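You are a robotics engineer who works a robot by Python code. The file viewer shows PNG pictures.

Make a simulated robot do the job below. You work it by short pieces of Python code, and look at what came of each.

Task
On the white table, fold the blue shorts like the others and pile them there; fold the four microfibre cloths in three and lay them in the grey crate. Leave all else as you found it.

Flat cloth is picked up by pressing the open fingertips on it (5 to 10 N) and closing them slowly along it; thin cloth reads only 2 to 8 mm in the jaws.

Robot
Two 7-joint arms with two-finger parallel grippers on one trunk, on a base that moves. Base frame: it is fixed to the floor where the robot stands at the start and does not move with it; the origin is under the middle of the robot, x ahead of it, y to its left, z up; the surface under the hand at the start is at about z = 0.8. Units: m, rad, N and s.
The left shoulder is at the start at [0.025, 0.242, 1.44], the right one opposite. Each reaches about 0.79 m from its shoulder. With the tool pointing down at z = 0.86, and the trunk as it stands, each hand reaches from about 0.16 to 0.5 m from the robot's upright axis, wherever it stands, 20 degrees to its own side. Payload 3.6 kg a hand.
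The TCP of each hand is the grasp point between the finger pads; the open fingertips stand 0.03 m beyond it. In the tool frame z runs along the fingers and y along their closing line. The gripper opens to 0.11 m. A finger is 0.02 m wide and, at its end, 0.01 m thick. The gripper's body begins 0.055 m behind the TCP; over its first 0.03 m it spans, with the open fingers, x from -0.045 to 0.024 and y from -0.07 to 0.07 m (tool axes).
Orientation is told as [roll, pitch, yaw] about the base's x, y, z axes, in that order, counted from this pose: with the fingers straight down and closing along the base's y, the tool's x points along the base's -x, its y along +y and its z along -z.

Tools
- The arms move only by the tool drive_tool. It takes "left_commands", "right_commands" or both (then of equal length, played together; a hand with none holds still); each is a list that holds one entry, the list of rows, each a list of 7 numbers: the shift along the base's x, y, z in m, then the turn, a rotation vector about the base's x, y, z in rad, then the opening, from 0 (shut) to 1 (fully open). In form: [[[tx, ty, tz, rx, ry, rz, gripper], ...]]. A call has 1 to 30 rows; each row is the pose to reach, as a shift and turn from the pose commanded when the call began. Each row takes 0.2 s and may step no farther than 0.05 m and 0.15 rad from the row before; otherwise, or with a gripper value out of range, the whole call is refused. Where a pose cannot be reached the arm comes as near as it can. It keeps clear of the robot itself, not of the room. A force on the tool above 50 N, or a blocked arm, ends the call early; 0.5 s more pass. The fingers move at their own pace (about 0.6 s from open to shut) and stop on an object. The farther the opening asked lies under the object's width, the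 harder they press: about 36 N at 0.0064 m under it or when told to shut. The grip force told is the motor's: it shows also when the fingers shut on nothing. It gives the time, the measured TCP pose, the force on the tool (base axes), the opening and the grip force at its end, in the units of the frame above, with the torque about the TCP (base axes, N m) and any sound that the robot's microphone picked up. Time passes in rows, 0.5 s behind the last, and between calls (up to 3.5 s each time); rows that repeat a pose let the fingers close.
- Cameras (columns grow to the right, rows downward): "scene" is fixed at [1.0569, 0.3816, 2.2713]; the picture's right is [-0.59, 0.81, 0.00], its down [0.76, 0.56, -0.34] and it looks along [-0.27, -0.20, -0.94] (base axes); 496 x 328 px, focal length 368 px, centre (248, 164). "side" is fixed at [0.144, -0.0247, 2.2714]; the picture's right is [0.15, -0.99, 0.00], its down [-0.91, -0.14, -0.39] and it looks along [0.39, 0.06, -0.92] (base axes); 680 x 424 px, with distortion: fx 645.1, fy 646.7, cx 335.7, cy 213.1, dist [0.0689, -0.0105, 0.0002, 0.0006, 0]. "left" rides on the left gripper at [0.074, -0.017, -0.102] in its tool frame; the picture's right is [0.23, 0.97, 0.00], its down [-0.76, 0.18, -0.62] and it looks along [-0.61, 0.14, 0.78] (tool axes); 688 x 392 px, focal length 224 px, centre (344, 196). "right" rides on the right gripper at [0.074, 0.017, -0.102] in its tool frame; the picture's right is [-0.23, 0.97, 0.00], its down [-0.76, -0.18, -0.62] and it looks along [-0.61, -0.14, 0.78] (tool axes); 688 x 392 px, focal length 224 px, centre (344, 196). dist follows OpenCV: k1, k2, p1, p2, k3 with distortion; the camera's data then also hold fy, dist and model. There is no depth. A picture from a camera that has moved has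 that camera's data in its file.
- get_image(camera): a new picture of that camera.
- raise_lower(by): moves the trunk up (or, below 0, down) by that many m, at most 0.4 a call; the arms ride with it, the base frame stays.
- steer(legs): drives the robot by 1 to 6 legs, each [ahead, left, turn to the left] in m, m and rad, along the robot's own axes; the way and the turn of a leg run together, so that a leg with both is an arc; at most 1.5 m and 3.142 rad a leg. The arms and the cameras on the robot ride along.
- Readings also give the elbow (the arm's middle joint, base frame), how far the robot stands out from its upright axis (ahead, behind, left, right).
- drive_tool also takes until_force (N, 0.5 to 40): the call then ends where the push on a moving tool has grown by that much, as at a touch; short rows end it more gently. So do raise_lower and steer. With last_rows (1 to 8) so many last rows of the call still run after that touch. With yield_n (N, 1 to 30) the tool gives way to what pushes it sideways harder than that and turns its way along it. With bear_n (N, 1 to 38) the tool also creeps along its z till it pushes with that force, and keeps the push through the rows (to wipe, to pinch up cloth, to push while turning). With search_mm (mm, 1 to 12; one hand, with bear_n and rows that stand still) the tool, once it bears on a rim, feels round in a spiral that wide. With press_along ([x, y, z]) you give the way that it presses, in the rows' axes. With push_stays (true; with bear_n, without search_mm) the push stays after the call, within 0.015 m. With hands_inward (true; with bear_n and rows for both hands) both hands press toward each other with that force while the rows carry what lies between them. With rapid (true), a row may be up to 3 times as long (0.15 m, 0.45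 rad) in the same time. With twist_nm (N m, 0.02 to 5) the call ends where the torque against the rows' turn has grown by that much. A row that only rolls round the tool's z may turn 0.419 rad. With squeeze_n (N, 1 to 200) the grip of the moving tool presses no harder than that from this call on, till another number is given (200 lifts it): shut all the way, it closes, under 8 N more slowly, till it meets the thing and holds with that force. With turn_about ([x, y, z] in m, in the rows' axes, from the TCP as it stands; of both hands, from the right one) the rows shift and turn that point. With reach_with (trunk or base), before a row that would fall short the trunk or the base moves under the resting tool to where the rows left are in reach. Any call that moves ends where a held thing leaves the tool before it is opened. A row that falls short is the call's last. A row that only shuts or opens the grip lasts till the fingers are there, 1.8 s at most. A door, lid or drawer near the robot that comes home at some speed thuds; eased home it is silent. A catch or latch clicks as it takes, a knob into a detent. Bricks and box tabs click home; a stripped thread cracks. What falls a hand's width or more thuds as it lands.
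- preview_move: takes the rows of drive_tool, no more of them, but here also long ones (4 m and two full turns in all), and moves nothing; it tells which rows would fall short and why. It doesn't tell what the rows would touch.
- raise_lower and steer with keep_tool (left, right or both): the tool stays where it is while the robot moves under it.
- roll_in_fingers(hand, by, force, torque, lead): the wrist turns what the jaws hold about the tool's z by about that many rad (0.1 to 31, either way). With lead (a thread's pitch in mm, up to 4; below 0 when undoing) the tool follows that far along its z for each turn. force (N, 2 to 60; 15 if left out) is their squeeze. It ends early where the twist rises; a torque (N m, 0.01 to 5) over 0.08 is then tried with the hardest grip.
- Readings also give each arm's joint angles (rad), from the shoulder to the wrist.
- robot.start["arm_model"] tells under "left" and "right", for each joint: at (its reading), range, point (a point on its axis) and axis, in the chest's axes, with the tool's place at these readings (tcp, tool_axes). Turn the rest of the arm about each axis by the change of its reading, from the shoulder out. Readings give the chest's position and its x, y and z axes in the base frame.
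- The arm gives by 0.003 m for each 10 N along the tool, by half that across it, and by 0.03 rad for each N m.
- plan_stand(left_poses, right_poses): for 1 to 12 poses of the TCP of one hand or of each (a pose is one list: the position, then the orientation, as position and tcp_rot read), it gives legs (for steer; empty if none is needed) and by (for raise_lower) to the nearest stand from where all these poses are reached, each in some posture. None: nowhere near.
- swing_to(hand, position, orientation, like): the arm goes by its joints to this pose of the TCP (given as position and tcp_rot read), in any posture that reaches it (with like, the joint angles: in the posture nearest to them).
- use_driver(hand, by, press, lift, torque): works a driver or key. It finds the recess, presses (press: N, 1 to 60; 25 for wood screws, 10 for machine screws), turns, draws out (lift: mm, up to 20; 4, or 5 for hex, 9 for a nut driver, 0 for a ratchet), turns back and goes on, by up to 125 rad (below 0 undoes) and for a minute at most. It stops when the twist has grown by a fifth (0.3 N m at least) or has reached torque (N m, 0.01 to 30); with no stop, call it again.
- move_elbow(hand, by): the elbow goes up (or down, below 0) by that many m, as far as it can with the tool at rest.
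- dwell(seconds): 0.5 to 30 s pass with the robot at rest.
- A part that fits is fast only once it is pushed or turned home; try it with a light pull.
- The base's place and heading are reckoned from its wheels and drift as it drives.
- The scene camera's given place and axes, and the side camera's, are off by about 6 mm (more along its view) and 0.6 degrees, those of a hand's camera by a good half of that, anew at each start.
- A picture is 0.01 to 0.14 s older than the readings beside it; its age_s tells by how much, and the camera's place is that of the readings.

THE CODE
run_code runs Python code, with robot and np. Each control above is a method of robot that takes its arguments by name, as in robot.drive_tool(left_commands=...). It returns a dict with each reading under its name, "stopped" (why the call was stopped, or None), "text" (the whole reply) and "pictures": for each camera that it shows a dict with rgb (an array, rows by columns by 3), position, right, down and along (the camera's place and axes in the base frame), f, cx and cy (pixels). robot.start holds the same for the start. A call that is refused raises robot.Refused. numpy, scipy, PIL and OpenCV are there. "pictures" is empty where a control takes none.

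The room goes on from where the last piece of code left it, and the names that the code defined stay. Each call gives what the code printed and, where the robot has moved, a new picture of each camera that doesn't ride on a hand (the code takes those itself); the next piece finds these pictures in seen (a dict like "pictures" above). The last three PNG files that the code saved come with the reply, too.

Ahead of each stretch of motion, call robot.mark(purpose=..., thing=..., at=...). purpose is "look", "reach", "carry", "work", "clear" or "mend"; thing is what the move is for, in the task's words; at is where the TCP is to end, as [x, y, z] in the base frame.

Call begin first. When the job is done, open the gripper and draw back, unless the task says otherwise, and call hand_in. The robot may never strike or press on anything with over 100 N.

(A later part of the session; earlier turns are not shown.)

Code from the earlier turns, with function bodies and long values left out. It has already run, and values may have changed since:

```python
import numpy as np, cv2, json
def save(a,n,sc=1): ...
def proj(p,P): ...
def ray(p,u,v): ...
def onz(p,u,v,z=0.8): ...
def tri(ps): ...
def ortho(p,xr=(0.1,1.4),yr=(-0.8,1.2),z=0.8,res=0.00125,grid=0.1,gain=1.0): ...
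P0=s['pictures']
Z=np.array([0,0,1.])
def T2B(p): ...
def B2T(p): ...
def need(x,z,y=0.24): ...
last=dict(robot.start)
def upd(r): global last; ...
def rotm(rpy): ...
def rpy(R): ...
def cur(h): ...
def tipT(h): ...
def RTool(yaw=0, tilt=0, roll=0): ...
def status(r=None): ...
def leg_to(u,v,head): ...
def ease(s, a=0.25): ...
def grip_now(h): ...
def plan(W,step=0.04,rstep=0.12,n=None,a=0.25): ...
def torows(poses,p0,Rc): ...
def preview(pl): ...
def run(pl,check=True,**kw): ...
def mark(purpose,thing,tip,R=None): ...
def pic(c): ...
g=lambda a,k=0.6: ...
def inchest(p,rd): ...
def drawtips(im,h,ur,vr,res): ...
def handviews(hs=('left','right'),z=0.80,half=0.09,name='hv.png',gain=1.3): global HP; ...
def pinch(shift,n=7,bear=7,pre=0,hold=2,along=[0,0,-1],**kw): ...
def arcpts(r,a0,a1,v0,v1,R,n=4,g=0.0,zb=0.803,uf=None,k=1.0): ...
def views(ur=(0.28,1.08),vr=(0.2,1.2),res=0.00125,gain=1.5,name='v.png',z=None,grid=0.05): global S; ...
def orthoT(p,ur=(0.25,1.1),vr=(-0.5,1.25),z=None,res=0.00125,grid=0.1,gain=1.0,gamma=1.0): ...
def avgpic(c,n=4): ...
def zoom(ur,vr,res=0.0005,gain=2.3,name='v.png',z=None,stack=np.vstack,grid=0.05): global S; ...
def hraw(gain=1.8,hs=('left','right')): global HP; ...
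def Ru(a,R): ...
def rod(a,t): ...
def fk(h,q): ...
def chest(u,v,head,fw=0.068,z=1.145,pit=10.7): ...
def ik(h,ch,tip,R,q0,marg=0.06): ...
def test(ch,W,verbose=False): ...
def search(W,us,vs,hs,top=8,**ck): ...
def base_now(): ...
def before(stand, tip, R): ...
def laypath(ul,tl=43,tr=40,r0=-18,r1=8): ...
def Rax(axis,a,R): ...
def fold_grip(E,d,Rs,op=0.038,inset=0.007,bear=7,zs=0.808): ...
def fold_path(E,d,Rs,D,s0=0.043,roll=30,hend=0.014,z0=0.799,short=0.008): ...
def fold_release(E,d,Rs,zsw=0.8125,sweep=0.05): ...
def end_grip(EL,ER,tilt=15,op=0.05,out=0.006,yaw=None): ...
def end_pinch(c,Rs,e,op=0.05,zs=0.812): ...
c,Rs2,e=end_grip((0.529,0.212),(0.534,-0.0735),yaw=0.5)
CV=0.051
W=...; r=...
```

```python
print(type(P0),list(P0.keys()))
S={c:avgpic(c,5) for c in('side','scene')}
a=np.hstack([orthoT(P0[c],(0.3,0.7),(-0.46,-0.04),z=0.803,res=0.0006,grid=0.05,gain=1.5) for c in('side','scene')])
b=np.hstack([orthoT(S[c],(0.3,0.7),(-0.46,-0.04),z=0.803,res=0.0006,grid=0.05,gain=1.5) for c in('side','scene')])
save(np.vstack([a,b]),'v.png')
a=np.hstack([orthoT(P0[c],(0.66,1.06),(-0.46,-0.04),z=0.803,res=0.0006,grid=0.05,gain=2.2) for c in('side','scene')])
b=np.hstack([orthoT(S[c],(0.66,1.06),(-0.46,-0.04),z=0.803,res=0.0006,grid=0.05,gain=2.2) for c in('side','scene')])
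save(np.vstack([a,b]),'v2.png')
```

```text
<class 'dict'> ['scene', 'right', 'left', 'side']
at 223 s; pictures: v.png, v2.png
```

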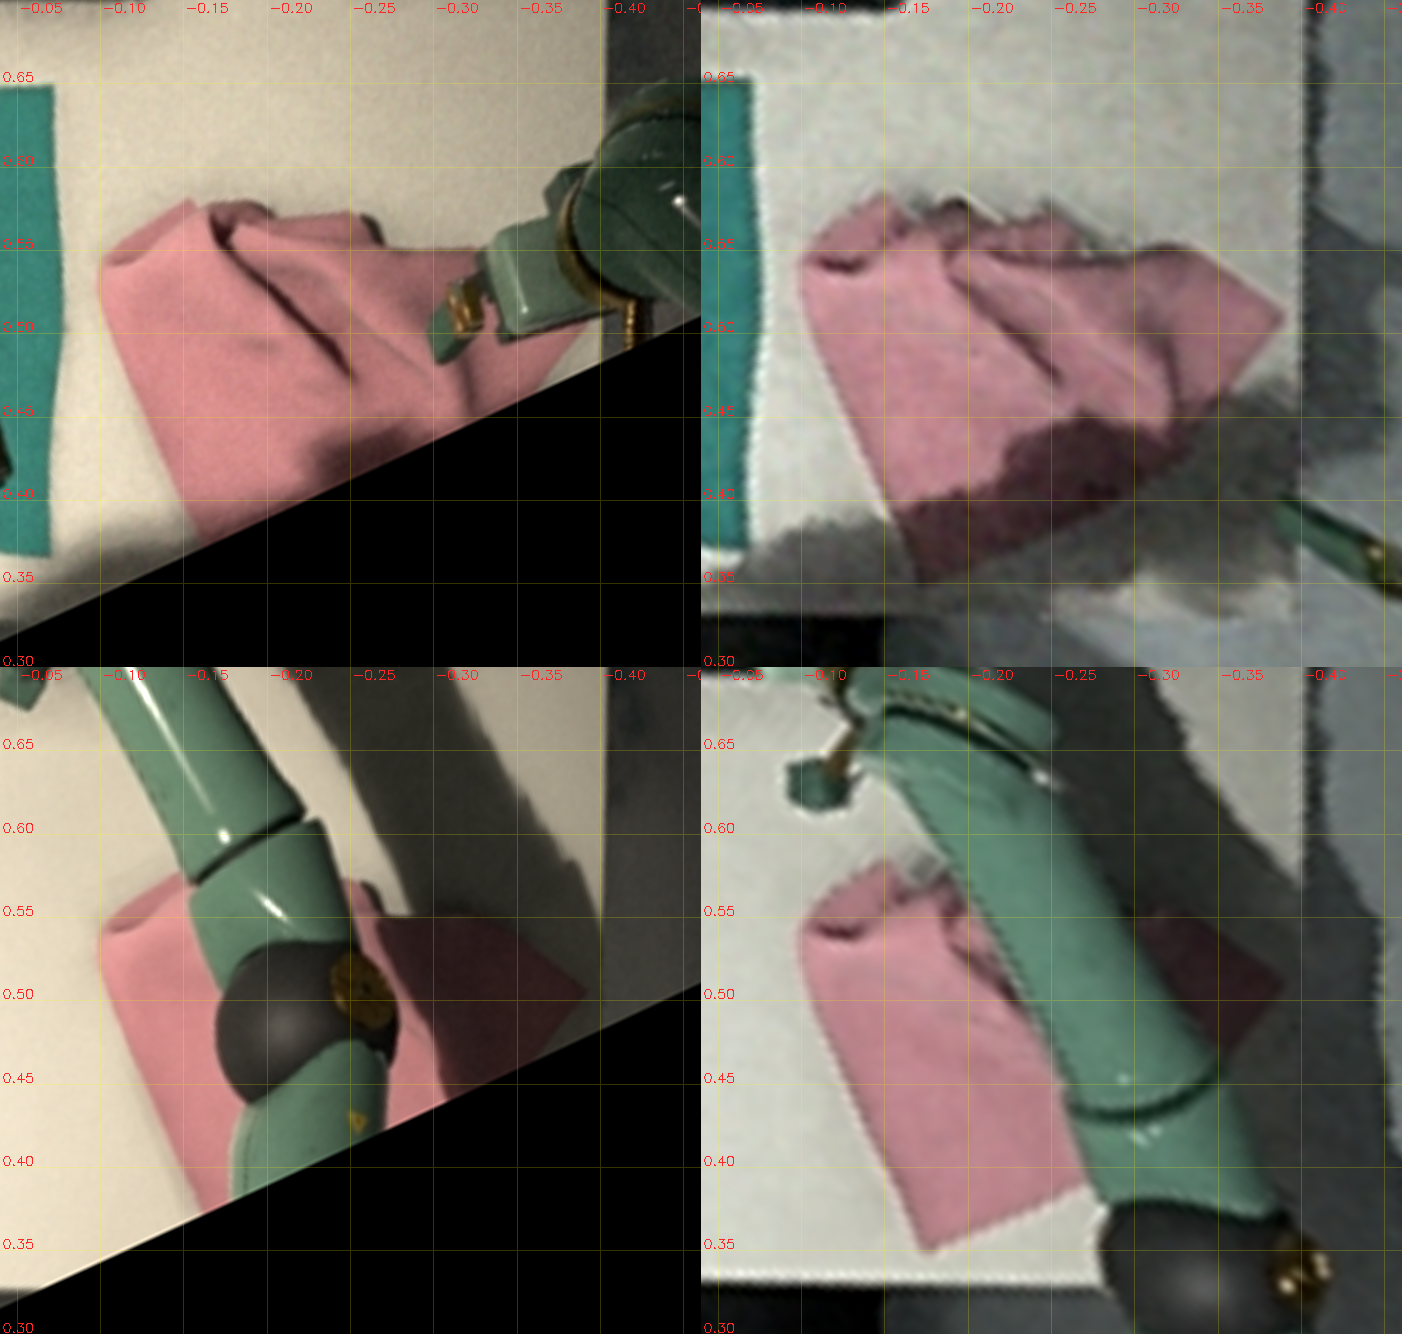

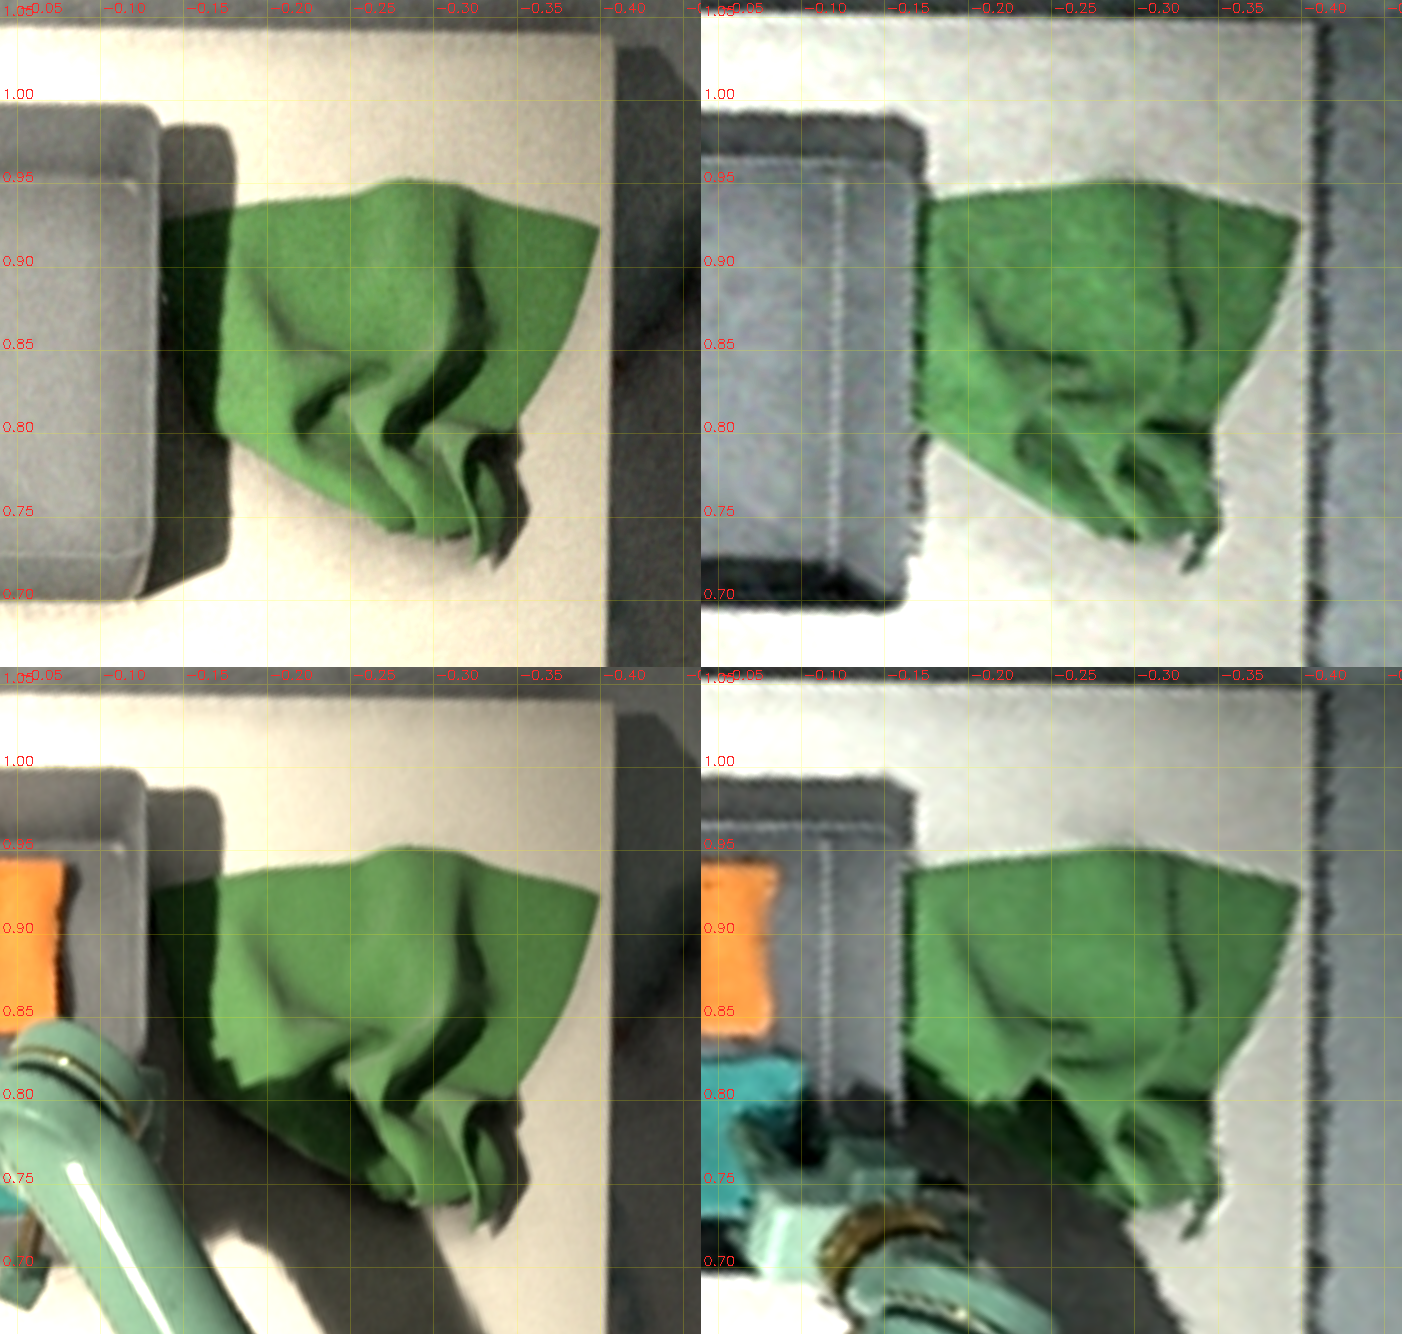

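```python
def U(a): return np.array([np.cos(np.radians(a)),np.sin(np.radians(a)),0.])
A=np.array([0.366,-0.166,0]);B=np.array([0.524,-0.378,0])
nA,nB=22,51
Ep={'left':A+U(nA-90)*0.023,'right':B+U(nB+90)*0.023}
Rp={'left':RTool(-90+nA),'right':RTool(90+nB)}
W={'left':[(Ep['left']+U(nA)*0.026+Z*0.88,Rp['left']),(Ep['left']+U(nA)*0.04+Z*0.798,Rp['left'])],'right':[(Ep['right']+U(nB)*0.026+Z*0.88,Rp['right']),(Ep['right']+U(nB)*0.04+Z*0.798,Rp['right'])]}
for st in [(0.07,0.083,-20),(0.07,0.083,-25),(0.07,0.083,-30),(0.07,0.083,-35),(0.07,0.083,-40),(0.05,0.03,-25),(0.05,0.03,-30),(0.05,0.0,-20)]:
    print(st,round(test(chest(*st),W),4))
test(chest(0.07,0.083,-32),W,True)
print(robot.start['arm_model']['left'].keys() if isinstance(robot.start['arm_model']['left'],dict) else '')
print([j['range'] for j in robot.start['arm_model']['left']['joints']] if 'joints' in robot.start['arm_model']['left'] else robot.start['arm_model']['left'])
# lay-down poses
for roll in (0,20,40,-20):
    W2={h:[((0.40,0.08+s*0.117,1.06),Rax([0,1,0],-roll,RTool(-90*s))),((0.58,0.08+s*0.117,0.86),RTool(-90*s))] for h,s in(('left',1),('right',-1))}
    print('roll',roll);test(chest(0.07,0.083,0),W2,True)
```

```text
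(0.07, 0.083, -20) 0.0002
(0.07, 0.083, -25) 0.0003
(0.07, 0.083, -30) 0.0003
(0.07, 0.083, -35) 0.0003
(0.07, 0.083, -40) 0.1254
(0.05, 0.03, -25) 0.0003
(0.05, 0.03, -30) 0.0003
(0.05, 0.0, -20) 0.0003
left [ 0.399 -0.178  0.88 ] err 0.000 [ 1.47  0.08 -1.41  1.7   2.06 -2.17  1.7 ] [0.53 0.08 1.06]
left [ 0.412 -0.172  0.798] err 0.000 [ 1.25  0.11 -1.4   1.63  1.79 -2.1   1.54] [0.51 0.1  0.99]
right [ 0.522 -0.343  0.88 ] err 0.000 [ 1.45  0.27 -1.12  1.13  1.91 -2.18 -1.49] [ 0.24 -0.37  1.06]
right [ 0.531 -0.332  0.798] err 0.000 [ 1.31  0.19 -1.1   1.    1.65 -1.98 -1.67] [ 0.24 -0.35  1.02]
dict_keys(['at', 'range', 'point', 'axis', 'slides', 'tcp', 'tool_axes'])
{'at': [1.20428, 0.08081, -1.54584, 1.65789, 1.82649, -1.95791, 2.20365], 'range': [[-1.15192, 2.96706], [-0.40143, 2.56563], [-2.56563, 2.56563], [0.03491, 2.51327], [-2.86234, 2.86234], [-2.86234, 2.86234], [-3.00197, 3.00197]], 'point': [[0.0195, 0.174, 0.0002], [0.0195, 0.242, 0.0002], [0.1066, 0.2496, -0.0332], [0.3123, 0.2381, -0.1113], [0.3398, 0.1458, -0.1194], [0.3404, -0.05, -0.1143], [0.3415, -0.0496, -0.1693]], 'axis': [[0.0, -1.0, 0.0002], [0.3581, 0.0002, 0.9337], [-0.9306, -0.0806, 0.357], [-0.3561, -0.025, -0.9341], [-0.003, 0.9997, -0.0256], [-0.7064, 0.5108, 0.49], [-0.0198, -0.0073, 0.9998]], 'slides': [False, False, False, False, False, False, False], 'tcp': [0.3442, -0.0486, -0.3043], 'tool_axes': [[-0.9998, 0.0033, -0.0198], [0.0031, 1.0, 0.0074], [0.0198, 0.0073, -0.9998]]}
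roll 0
left [0.4   0.197 1.06 ] err 0.000 [ 1.97  0.59 -1.25  2.27  2.79 -2.23  0.97] [0.42 0.48 1.21]
left [0.58  0.197 0.86 ] err 0.000 [ 1.26  0.43 -1.09  1.67  2.   -2.35  0.37] [0.42 0.43 1.01]
right [ 0.4   -0.037  1.06 ] err 0.000 [ 1.96  0.61 -1.24  2.28  2.8  -2.25  0.98] [ 0.42 -0.32  1.2 ]
right [ 0.58  -0.037  0.86 ] err 0.000 [ 1.24  0.44 -1.06  1.68  2.01 -2.37  0.38] [ 0.42 -0.27  1.01]
roll 20
left [0.4   0.197 1.06 ] err 0.010 [ 2.1   0.55 -1.3   2.45  2.58 -2.19  1.12] [0.42 0.47 1.24]
left [0.58  0.197 0.86 ] err 0.000 [ 1.32  0.45 -1.18  1.67  2.   -2.24  0.33] [0.43 0.44 1.03]
right [ 0.4   -0.037  1.06 ] err 0.012 [ 1.97  0.54 -1.17  2.45  2.7  -2.4   1.27] [ 0.43 -0.3   1.21]
right [ 0.58  -0.037  0.86 ] err 0.000 [ 1.11  0.35 -0.87  1.68  2.07 -2.66  0.51] [ 0.41 -0.25  0.98]
roll 40
left [0.4   0.197 1.06 ] err 0.053 [ 2.34  0.37 -1.49  2.45  2.45 -2.13  1.26] [0.41 0.41 1.31]
left [0.58  0.197 0.86 ] err 0.000 [ 1.45  0.49 -1.35  1.67  2.   -2.05  0.26] [0.43 0.45 1.06]
right [ 0.4   -0.037  1.06 ] err 0.057 [ 2.16  0.37 -1.34  2.45  2.62 -2.45  1.47] [ 0.43 -0.24  1.27]
right [ 0.58  -0.037  0.86 ] err 0.000 [ 1.11  0.36 -0.87  1.68  2.07 -2.66  0.51] [ 0.41 -0.25  0.98]
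roll -20
left [0.4   0.197 1.06 ] err 0.036 [ 2.1   0.69 -1.54  2.1   2.8  -1.96  0.57] [0.38 0.49 1.29]
left [0.58  0.197 0.86 ] err 0.000 [ 1.59  0.5  -1.54  1.67  2.01 -1.86  0.19] [0.44 0.45 1.1 ]
right [ 0.4   -0.037  1.06 ] err 0.037 [ 2.12  0.71 -1.56  2.11  2.8  -1.95  0.55] [ 0.37 -0.33  1.29]
right [ 0.58  -0.037  0.86 ] err 0.000 [ 1.61  0.52 -1.57  1.68  2.01 -1.83  0.17] [ 0.44 -0.29  1.1 ]
at 223 s; pictures: none, as the robot has not moved
```

```python
stand=(0.07,0.083,-25)
mark('reach','pink cloth',(0.46,-0.26,0.80))
pl_,Rl=before(stand,Ep['left']+U(nA)*0.026+Z*0.875,Rp['left'])
pr_,Rr=before(stand,Ep['right']+U(nB)*0.026+Z*0.885,Rp['right'])
print(pl_,pr_)
W={'left':[((0.799,0.172,0.84),RTool(0,24,3),0.34),((0.785,0.168,0.90),RTool(-3,22,0),0.34),((0.66,0.11,0.92),RTool(-20,12,0),0.36),((0.53,0.025,0.90),RTool(-36,3,0),0.38),(pl_,Rl,0.38)],
   'right':[((0.799,-0.070,0.84),RTool(0,24,-3),0.34),((0.785,-0.072,0.90),RTool(6,22,0),0.34),((0.73,-0.095,0.925),RTool(55,10,0),0.36),((0.68,-0.11,0.91),RTool(120,2,0),0.38),(pr_,Rr,0.38)]}
pl=plan(W,step=0.03,rstep=0.14,a=0.2)
print(preview(pl)[:400],len(pl['left']))
r=run(pl)
status()
if r and not r['stopped']:
    r=upd(robot.steer(legs=[leg_to(*stand)]))
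status()
handviews(z=0.799,half=0.09,gain=1.3)
```

```text
[ 0.47773207 -0.01608481  0.875     ] [ 0.65957754 -0.11466443  0.885     ]
every row is in reach 27
left tipT [ 0.477  -0.0165  0.8754] ypr [-43.2   0.1   0.1] w 0.0402 gf 0.1 F [0.2, 0.0, -0.1] elbowT [0.457 0.272 1.077] q [1.538, -0.082, -1.492, 1.538, 2.026, -2.039, 1.531]
right tipT [ 0.6604 -0.1142  0.8849] ypr [ 1.659e+02 -2.000e-01  1.000e-01] w 0.0402 gf 0.0 F [0.1, 0.4, -0.1] elbowT [ 0.424 -0.261  1.021] q [1.267, 0.405, -0.826, 1.335, 1.943, -2.491, -1.276]
t 229.1 stopped None baseT [0.07  0.083] head -0.2 chestT [0.136 0.085 1.146] chest z [ 0.187 -0.     0.982] trunk [-0.259, 0.504] out [0.69, 0.31, 0.3, 0.42]
left tipT [ 0.3932 -0.1835  0.8752] ypr [-68.7  -0.    0.2] w 0.0402 gf 0.0 F [-0.1, -0.3, 0.0] elbowT [0.499 0.086 1.077] q [1.538, -0.082, -1.492, 1.536, 2.026, -2.039, 1.532]
right tipT [ 0.5154 -0.3511  0.8849] ypr [140.3  -0.3   0. ] w 0.0402 gf 0.0 F [-0.2, -0.4, 0.0] elbowT [ 0.239 -0.381  1.021] q [1.265, 0.408, -0.826, 1.34, 1.946, -2.491, -1.274]
t 230.6 stopped None baseT [0.068 0.086] head -25.6 chestT [0.129 0.055 1.146] chest z [ 0.168 -0.082  0.982] trunk [-0.259, 0.504] out [0.69, 0.29, 0.3, 0.42]
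at 231 s; pictures: scene, side, hv.png
```

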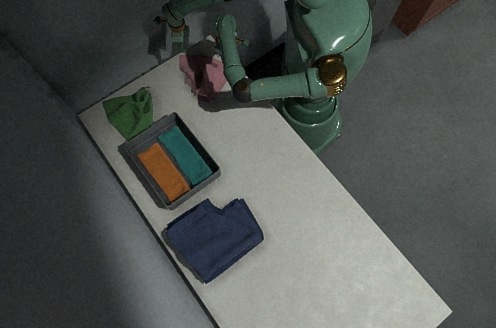

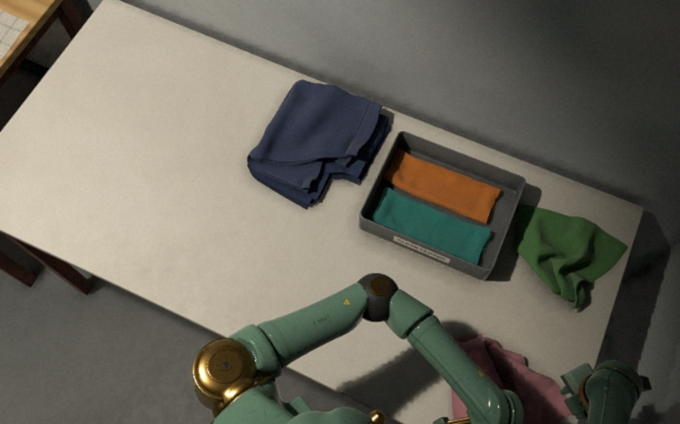

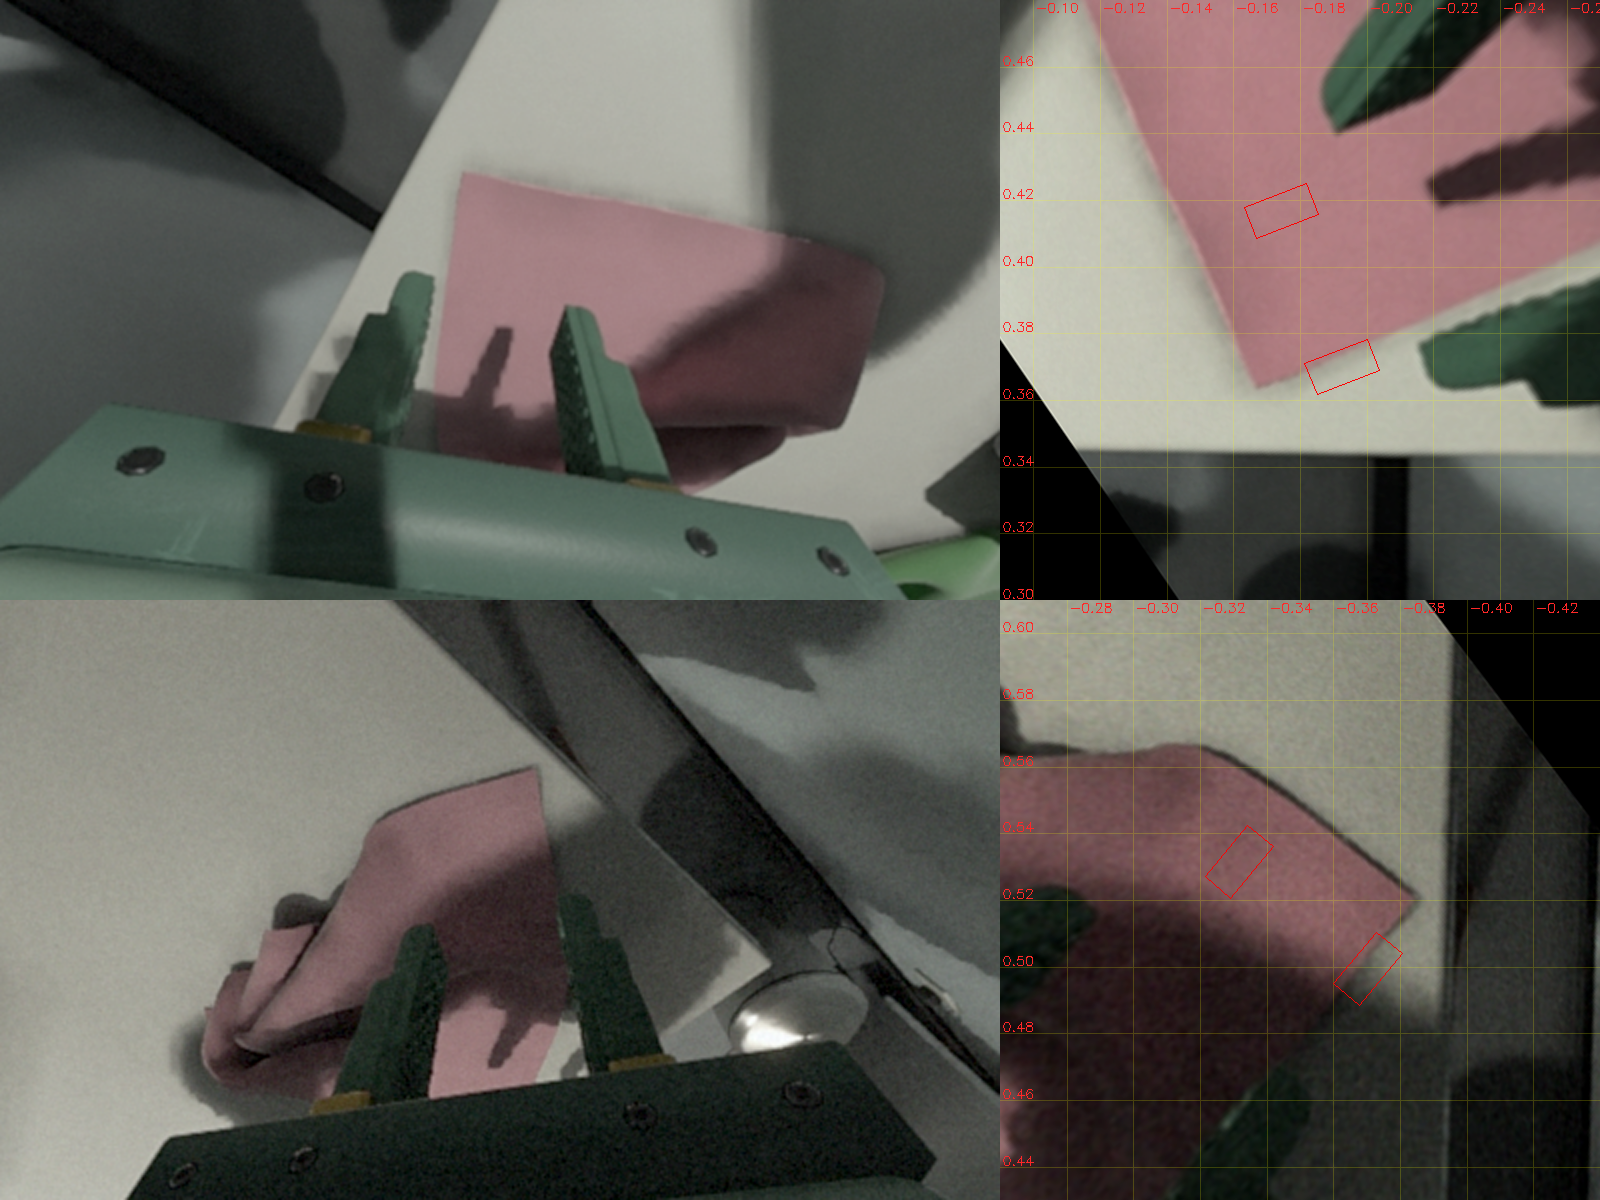

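```python
def corner_grip(E,ds,Rs,op=0.038,inset=0.007,bear=7,zs=0.808):
    W={h:[(np.array([E[h][0],E[h][1],zs+0.02])+ds[h]*(inset+op/2),Rs[h],op/0.11),(np.array([E[h][0],E[h][1],zs])+ds[h]*(inset+op/2),Rs[h],op/0.11)] for h in E}
    r=run(plan(W))
    if not r: return
    r=pinch({h:ds[h]*(op/2-0.002) for h in E},n=6,bear=bear,pre=5,hold=5)
    print({h:(last[h+'_width'],last[h+'_grasp_force'],round(tipT(h)[2],4)) for h in E},[l for l in r['text'].split('\n') if 'reach' in l]);return r
zoom((0.66,1.04),(-0.2,0.26),res=0.0006,gain=1.6,z=0.808,stack=np.hstack,name='crate.png')
A=np.array([0.364,-0.167,0]);B=np.array([0.520,-0.385,0]);nA,nB=22,50
Ep={'left':A+U(nA-90)*0.022,'right':B+U(nB+90)*0.022}
Rp={'left':RTool(-90+nA),'right':RTool(90+nB)}
r=corner_grip(Ep,{'left':U(nA),'right':U(nB)},Rp)
status()
hraw(1.6)
```

```text
{'left': (0.0054, 6.1, np.float64(0.7985)), 'right': (0.0057, 5.1, np.float64(0.7982))} []
left tipT [ 0.4108 -0.1707  0.7985] ypr [-68.    0.1   0. ] w 0.0054 gf 6.1 F [-1.8, 0.8, 6.4] elbowT [0.495 0.106 1.027] q [1.374, -0.03, -1.541, 1.491, 1.805, -1.923, 1.395]
right tipT [ 0.5306 -0.3379  0.7982] ypr [140.1  -0.3   0.2] w 0.0057 gf 5.1 F [-0.5, -1.8, 6.7] elbowT [ 0.244 -0.345  0.979] q [1.124, 0.291, -0.773, 1.182, 1.56, -2.227, -1.553]
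t 235.0 stopped None baseT [0.068 0.086] head -25.6 chestT [0.129 0.057 1.146] chest z [ 0.168 -0.081  0.983] trunk [-0.259, 0.504] out [0.7, 0.29, 0.3, 0.39]
at 235 s; pictures: scene, side, crate.png, hands.png
```

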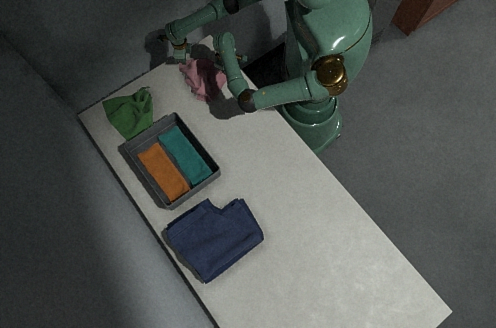

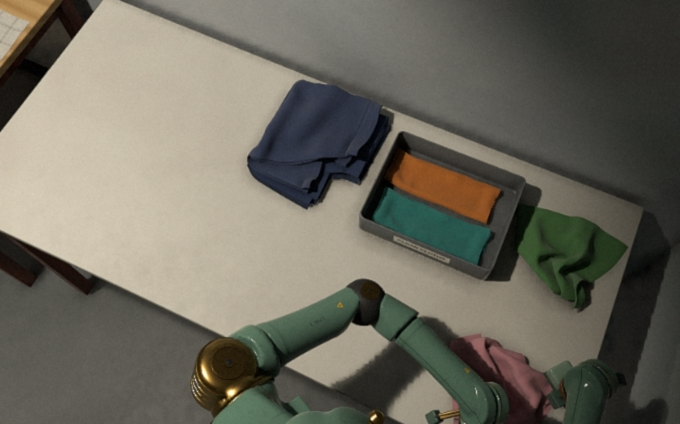

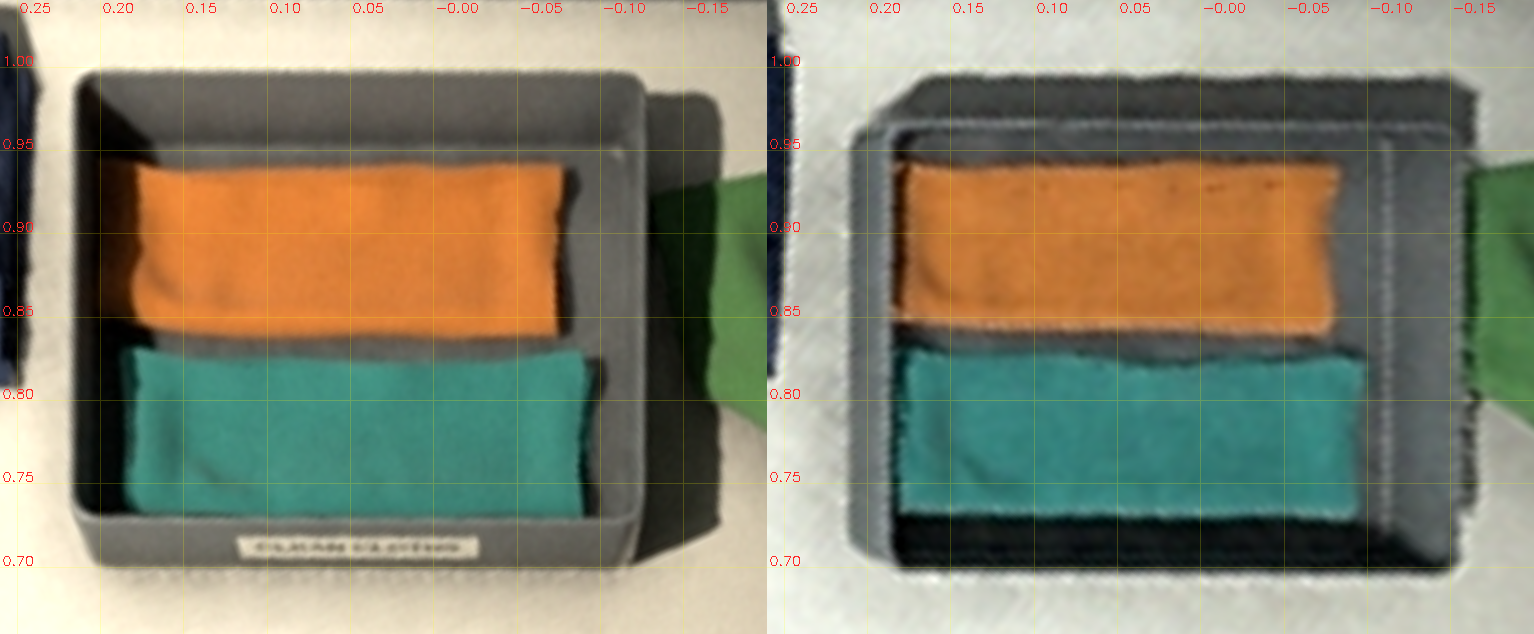

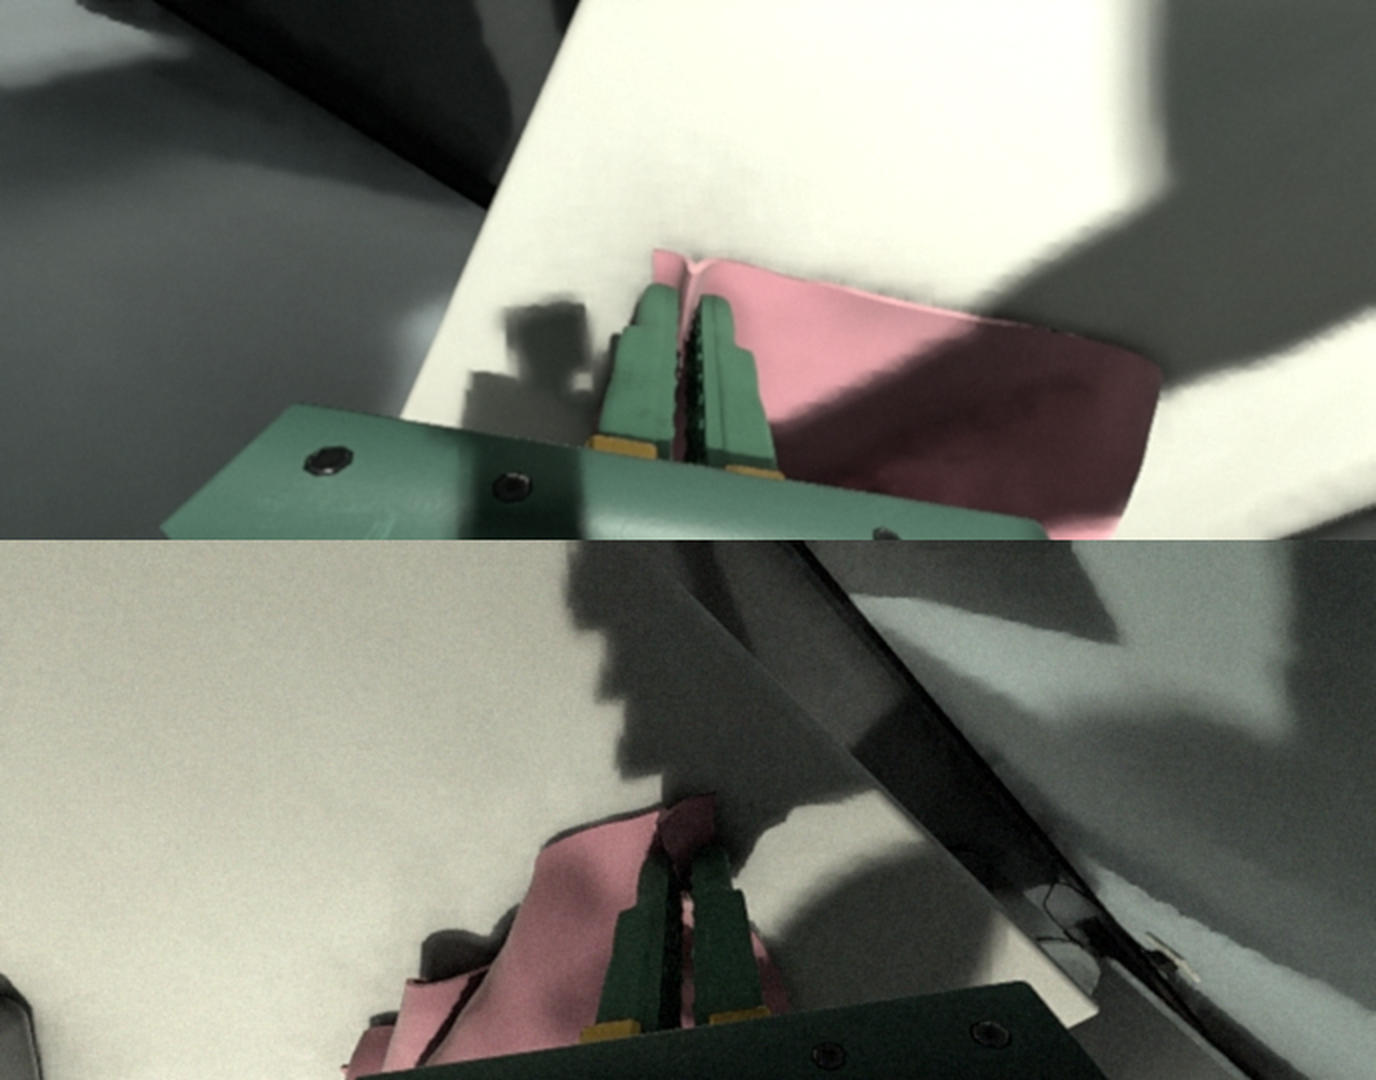

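```python
def pair(c,yaw,half,roll=0,dy=(0,0)):
    c=np.array(c,float);e=U(yaw+90)
    return {'left':(c+e*half,Rax(e,roll,RTool(-90+yaw+dy[0])),0),'right':(c-e*half,Rax(e,roll,RTool(90+yaw+dy[1])),0)}
def pairs(L):
    P=[pair(*a) for a in L];return {h:[p[h] for p in P] for h in('left','right')}
u0,v0,h0=base_now()
stand=(0.04,0.08,0)
cend=np.array([u0,v0,0])+U(h0)*0.385+Z*1.075
c0=(tipT('left')+tipT('right'))/2;print(c0,cend)
W=pairs([(c0+[0.003,0.003,0.03],35.6,0.105,0,(-11,11)),((0.485,-0.235,0.90),30,0.112,0,(-3,3)),((0.485,-0.20,0.98),17,0.115),((0.465,-0.15,1.045),-2,0.1155),((0.435,-0.105,1.07),-18,0.1155),(cend,h0,0.1155)])
pl=plan(W,step=0.022,rstep=0.09)
print(len(pl['left']),preview(pl))
```

```text
[ 0.47071126 -0.25425824  0.79835034] [ 0.41518209 -0.08028015  1.075     ]
24 every row is in reach
at 235 s; pictures: scene, side
```

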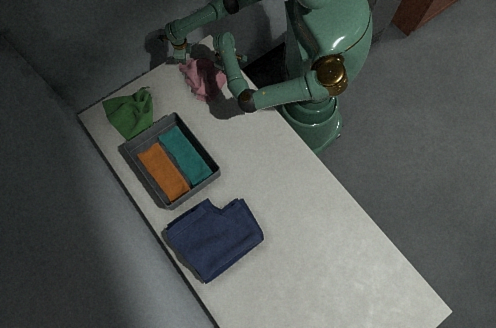

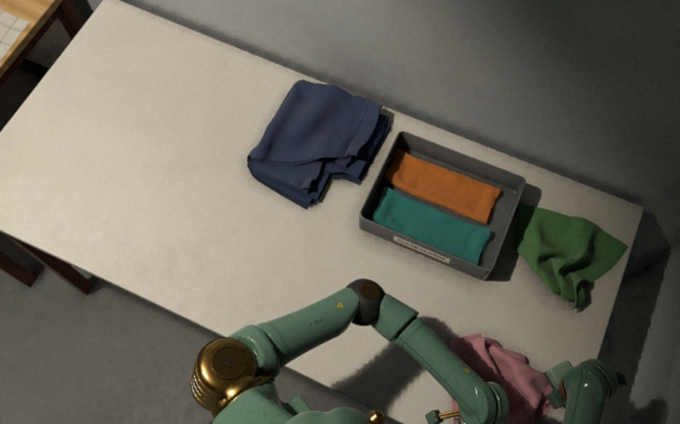

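```python
mark('carry','pink cloth',(0.425,0.08,1.075))
r=run(pl)
status()
if r and not r['stopped'] and min(last[h+'_width'] for h in('left','right'))>0.002:
    r=upd(robot.steer(legs=[leg_to(*stand)]))
    status()
HP={h:avgpic(h,2) for h in('left','right')}
save(np.vstack([np.clip(HP[h]['rgb']*1.3,0,255) for h in HP]),'hands.png',1.6)
S={c:avgpic(c,3) for c in('side','scene')}
save(np.clip(S['scene']['rgb'][:200,130:370]*1.6,0,255),'scene.png',5)
```

```text
left tipT [0.4669 0.0237 1.0724] ypr [-1.155e+02 -1.000e-01 -2.000e-01] w 0.0039 gf 35.7 F [0.0, -0.5, 0.1] elbowT [0.557 0.286 1.212] q [1.986, 0.592, -1.299, 2.068, 2.779, -2.297, 0.82]
right tipT [ 0.3663 -0.1839  1.0717] ypr [64.3  0.5  0.1] w 0.0039 gf 36.1 F [-0.1, 0.0, 0.1] elbowT [ 0.203 -0.42   1.24 ] q [2.115, 0.611, -1.445, 2.072, 2.71, -2.105, 0.66]
t 240.3 stopped None baseT [0.068 0.086] head -25.6 chestT [0.129 0.056 1.146] chest z [ 0.169 -0.081  0.982] trunk [-0.259, 0.504] out [0.44, 0.29, 0.46, 0.46]
left tipT [0.4261 0.1965 1.0716] ypr [-89.9  -0.   -0.2] w 0.0039 gf 36.4 F [-0.1, -0.4, 0.0] elbowT [0.392 0.472 1.211] q [1.983, 0.593, -1.299, 2.07, 2.777, -2.297, 0.819]
right tipT [ 0.4251 -0.0347  1.0716] ypr [89.8  0.1 -0.2] w 0.0039 gf 35.9 F [0.1, 0.0, 0.1] elbowT [ 0.381 -0.317  1.242] q [2.121, 0.607, -1.45, 2.075, 2.709, -2.107, 0.667]
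t 242.6 stopped None baseT [0.041 0.079] head 0.2 chestT [0.108 0.079 1.146] chest z [0.187 0.    0.982] trunk [-0.259, 0.504] out [0.44, 0.32, 0.46, 0.46]
at 244 s; pictures: scene, side, hands.png, scene.png
```

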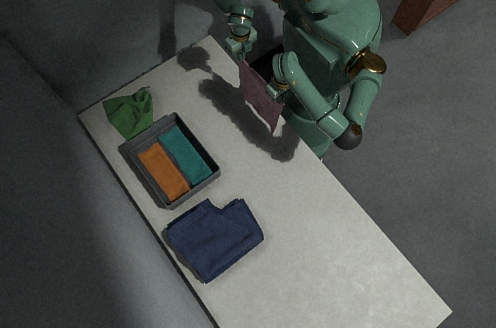

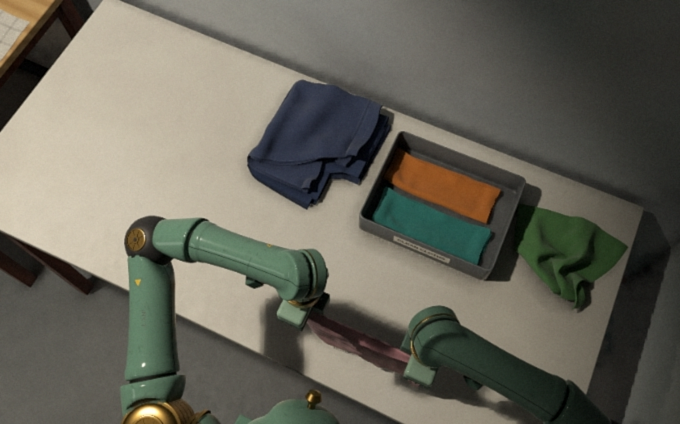

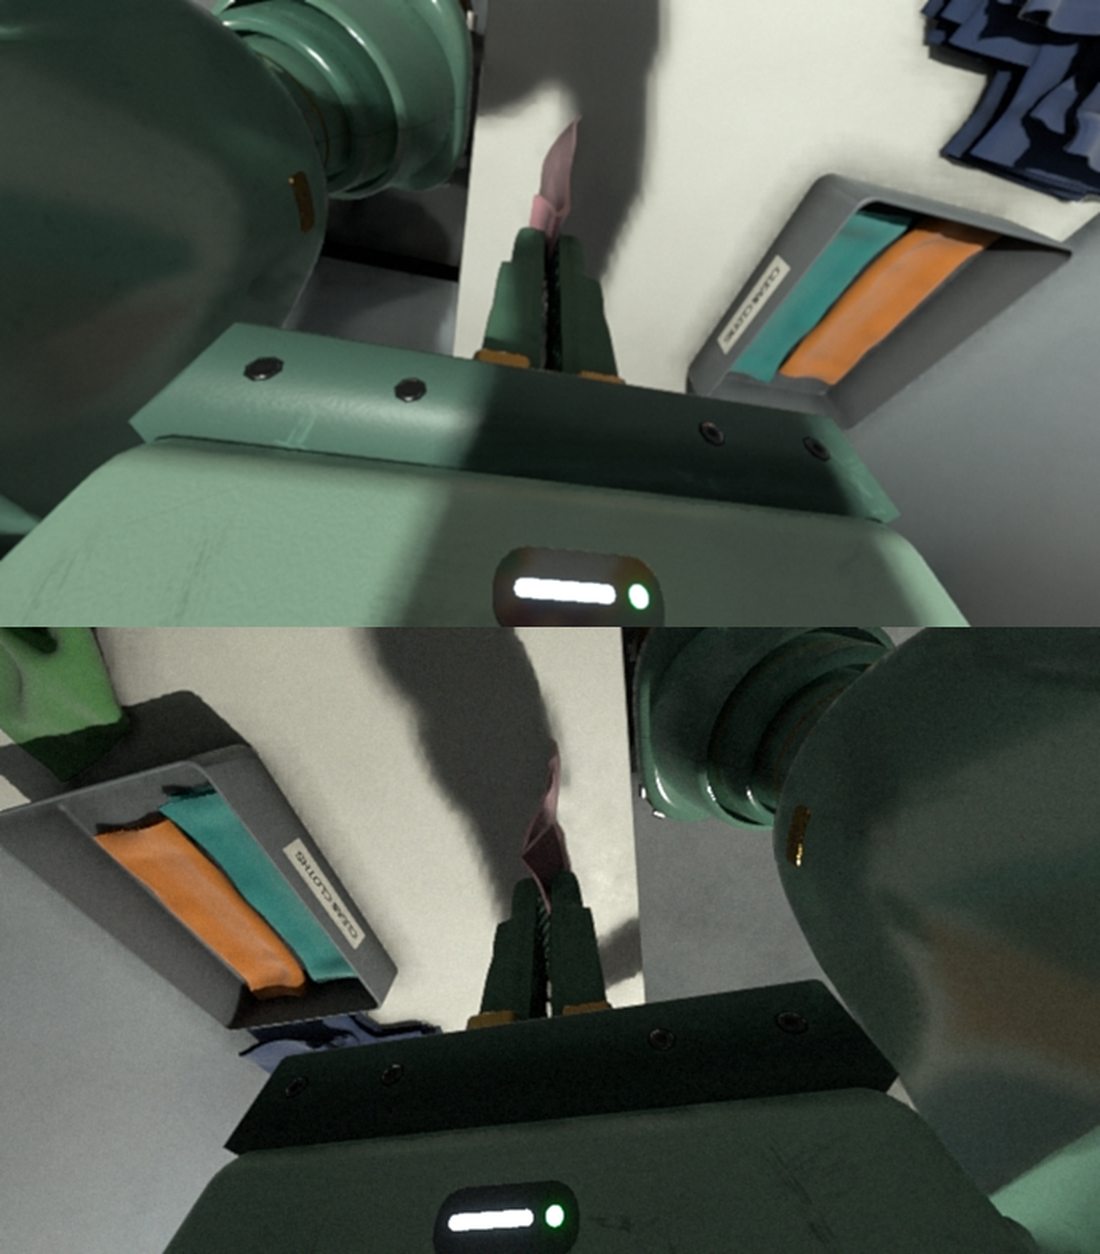

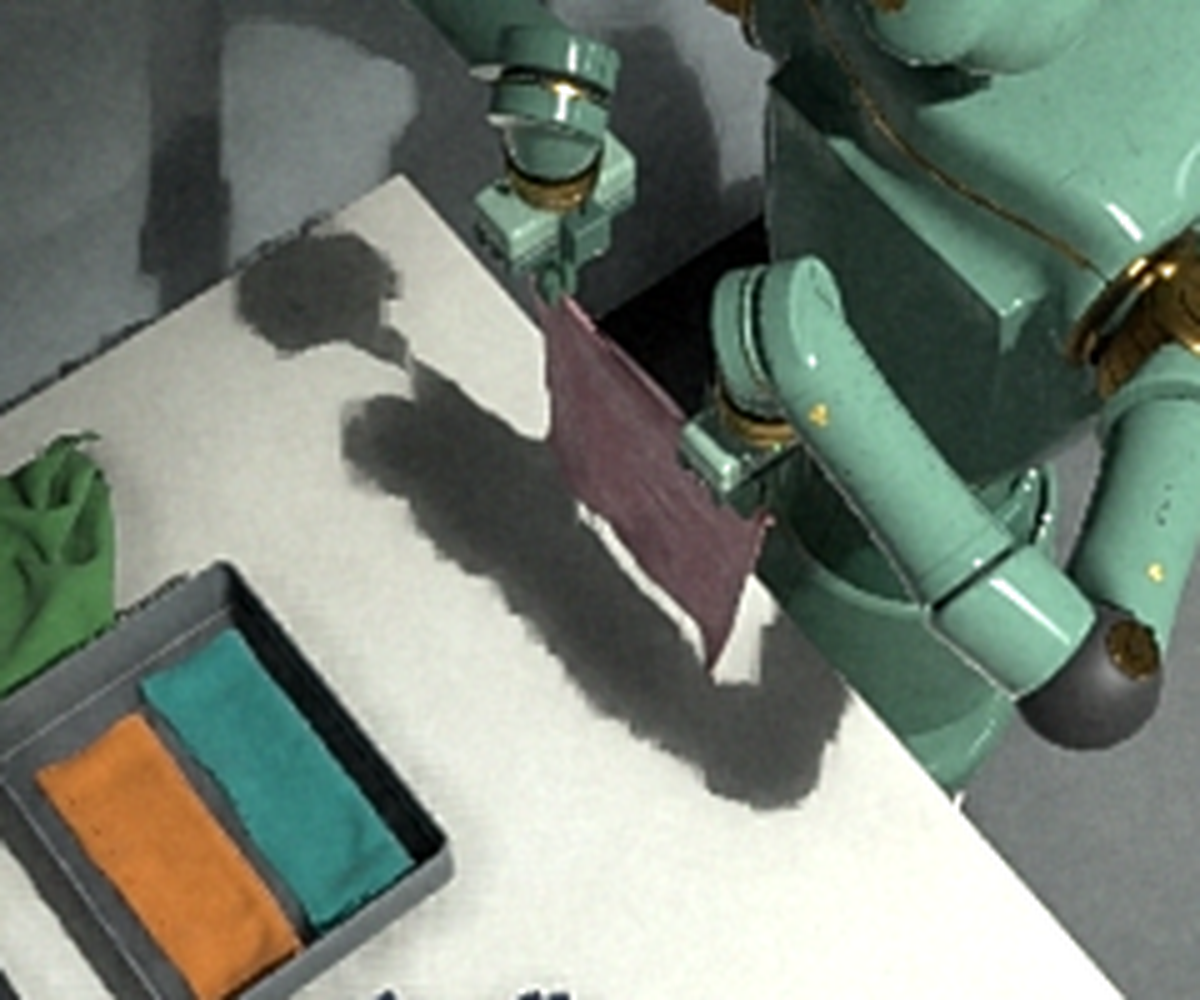

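```python
mark('work','pink cloth',(0.62,0.08,0.855))
W=pairs([((0.418,0.08,1.047),0,0.1158),((0.44,0.08,1.026),0,0.116),((0.49,0.08,0.985),0,0.116),((0.56,0.08,0.915),0,0.116),((0.622,0.08,0.856),0,0.116)])
r=run(plan(W,step=0.017,rstep=0.09))
status()
handviews(z=0.799,half=0.16,gain=1.2)
zoom((0.35,0.72),(-0.13,0.29),res=0.0006,gain=1.3,z=0.80,stack=np.hstack)
```

```text
left tipT [0.6216 0.1964 0.8558] ypr [-90.1  -0.    0. ] w 0.0039 gf 36.3 F [-0.2, -0.2, -0.1] elbowT [0.411 0.39  1.03 ] q [1.335, 0.304, -1.072, 1.297, 1.868, -2.231, 0.059]
right tipT [ 0.6219 -0.0359  0.8554] ypr [90.1 -0.2  0. ] w 0.0039 gf 35.8 F [0.0, 0.4, 0.2] elbowT [ 0.421 -0.245  1.073] q [1.51, 0.358, -1.375, 1.292, 1.958, -1.963, -0.021]
t 249.2 stopped None baseT [0.041 0.079] head 0.2 chestT [0.108 0.079 1.146] chest z [0.187 0.    0.982] trunk [-0.259, 0.504] out [0.64, 0.32, 0.39, 0.4]
at 249 s; pictures: scene, side, hv.png, v.png
```

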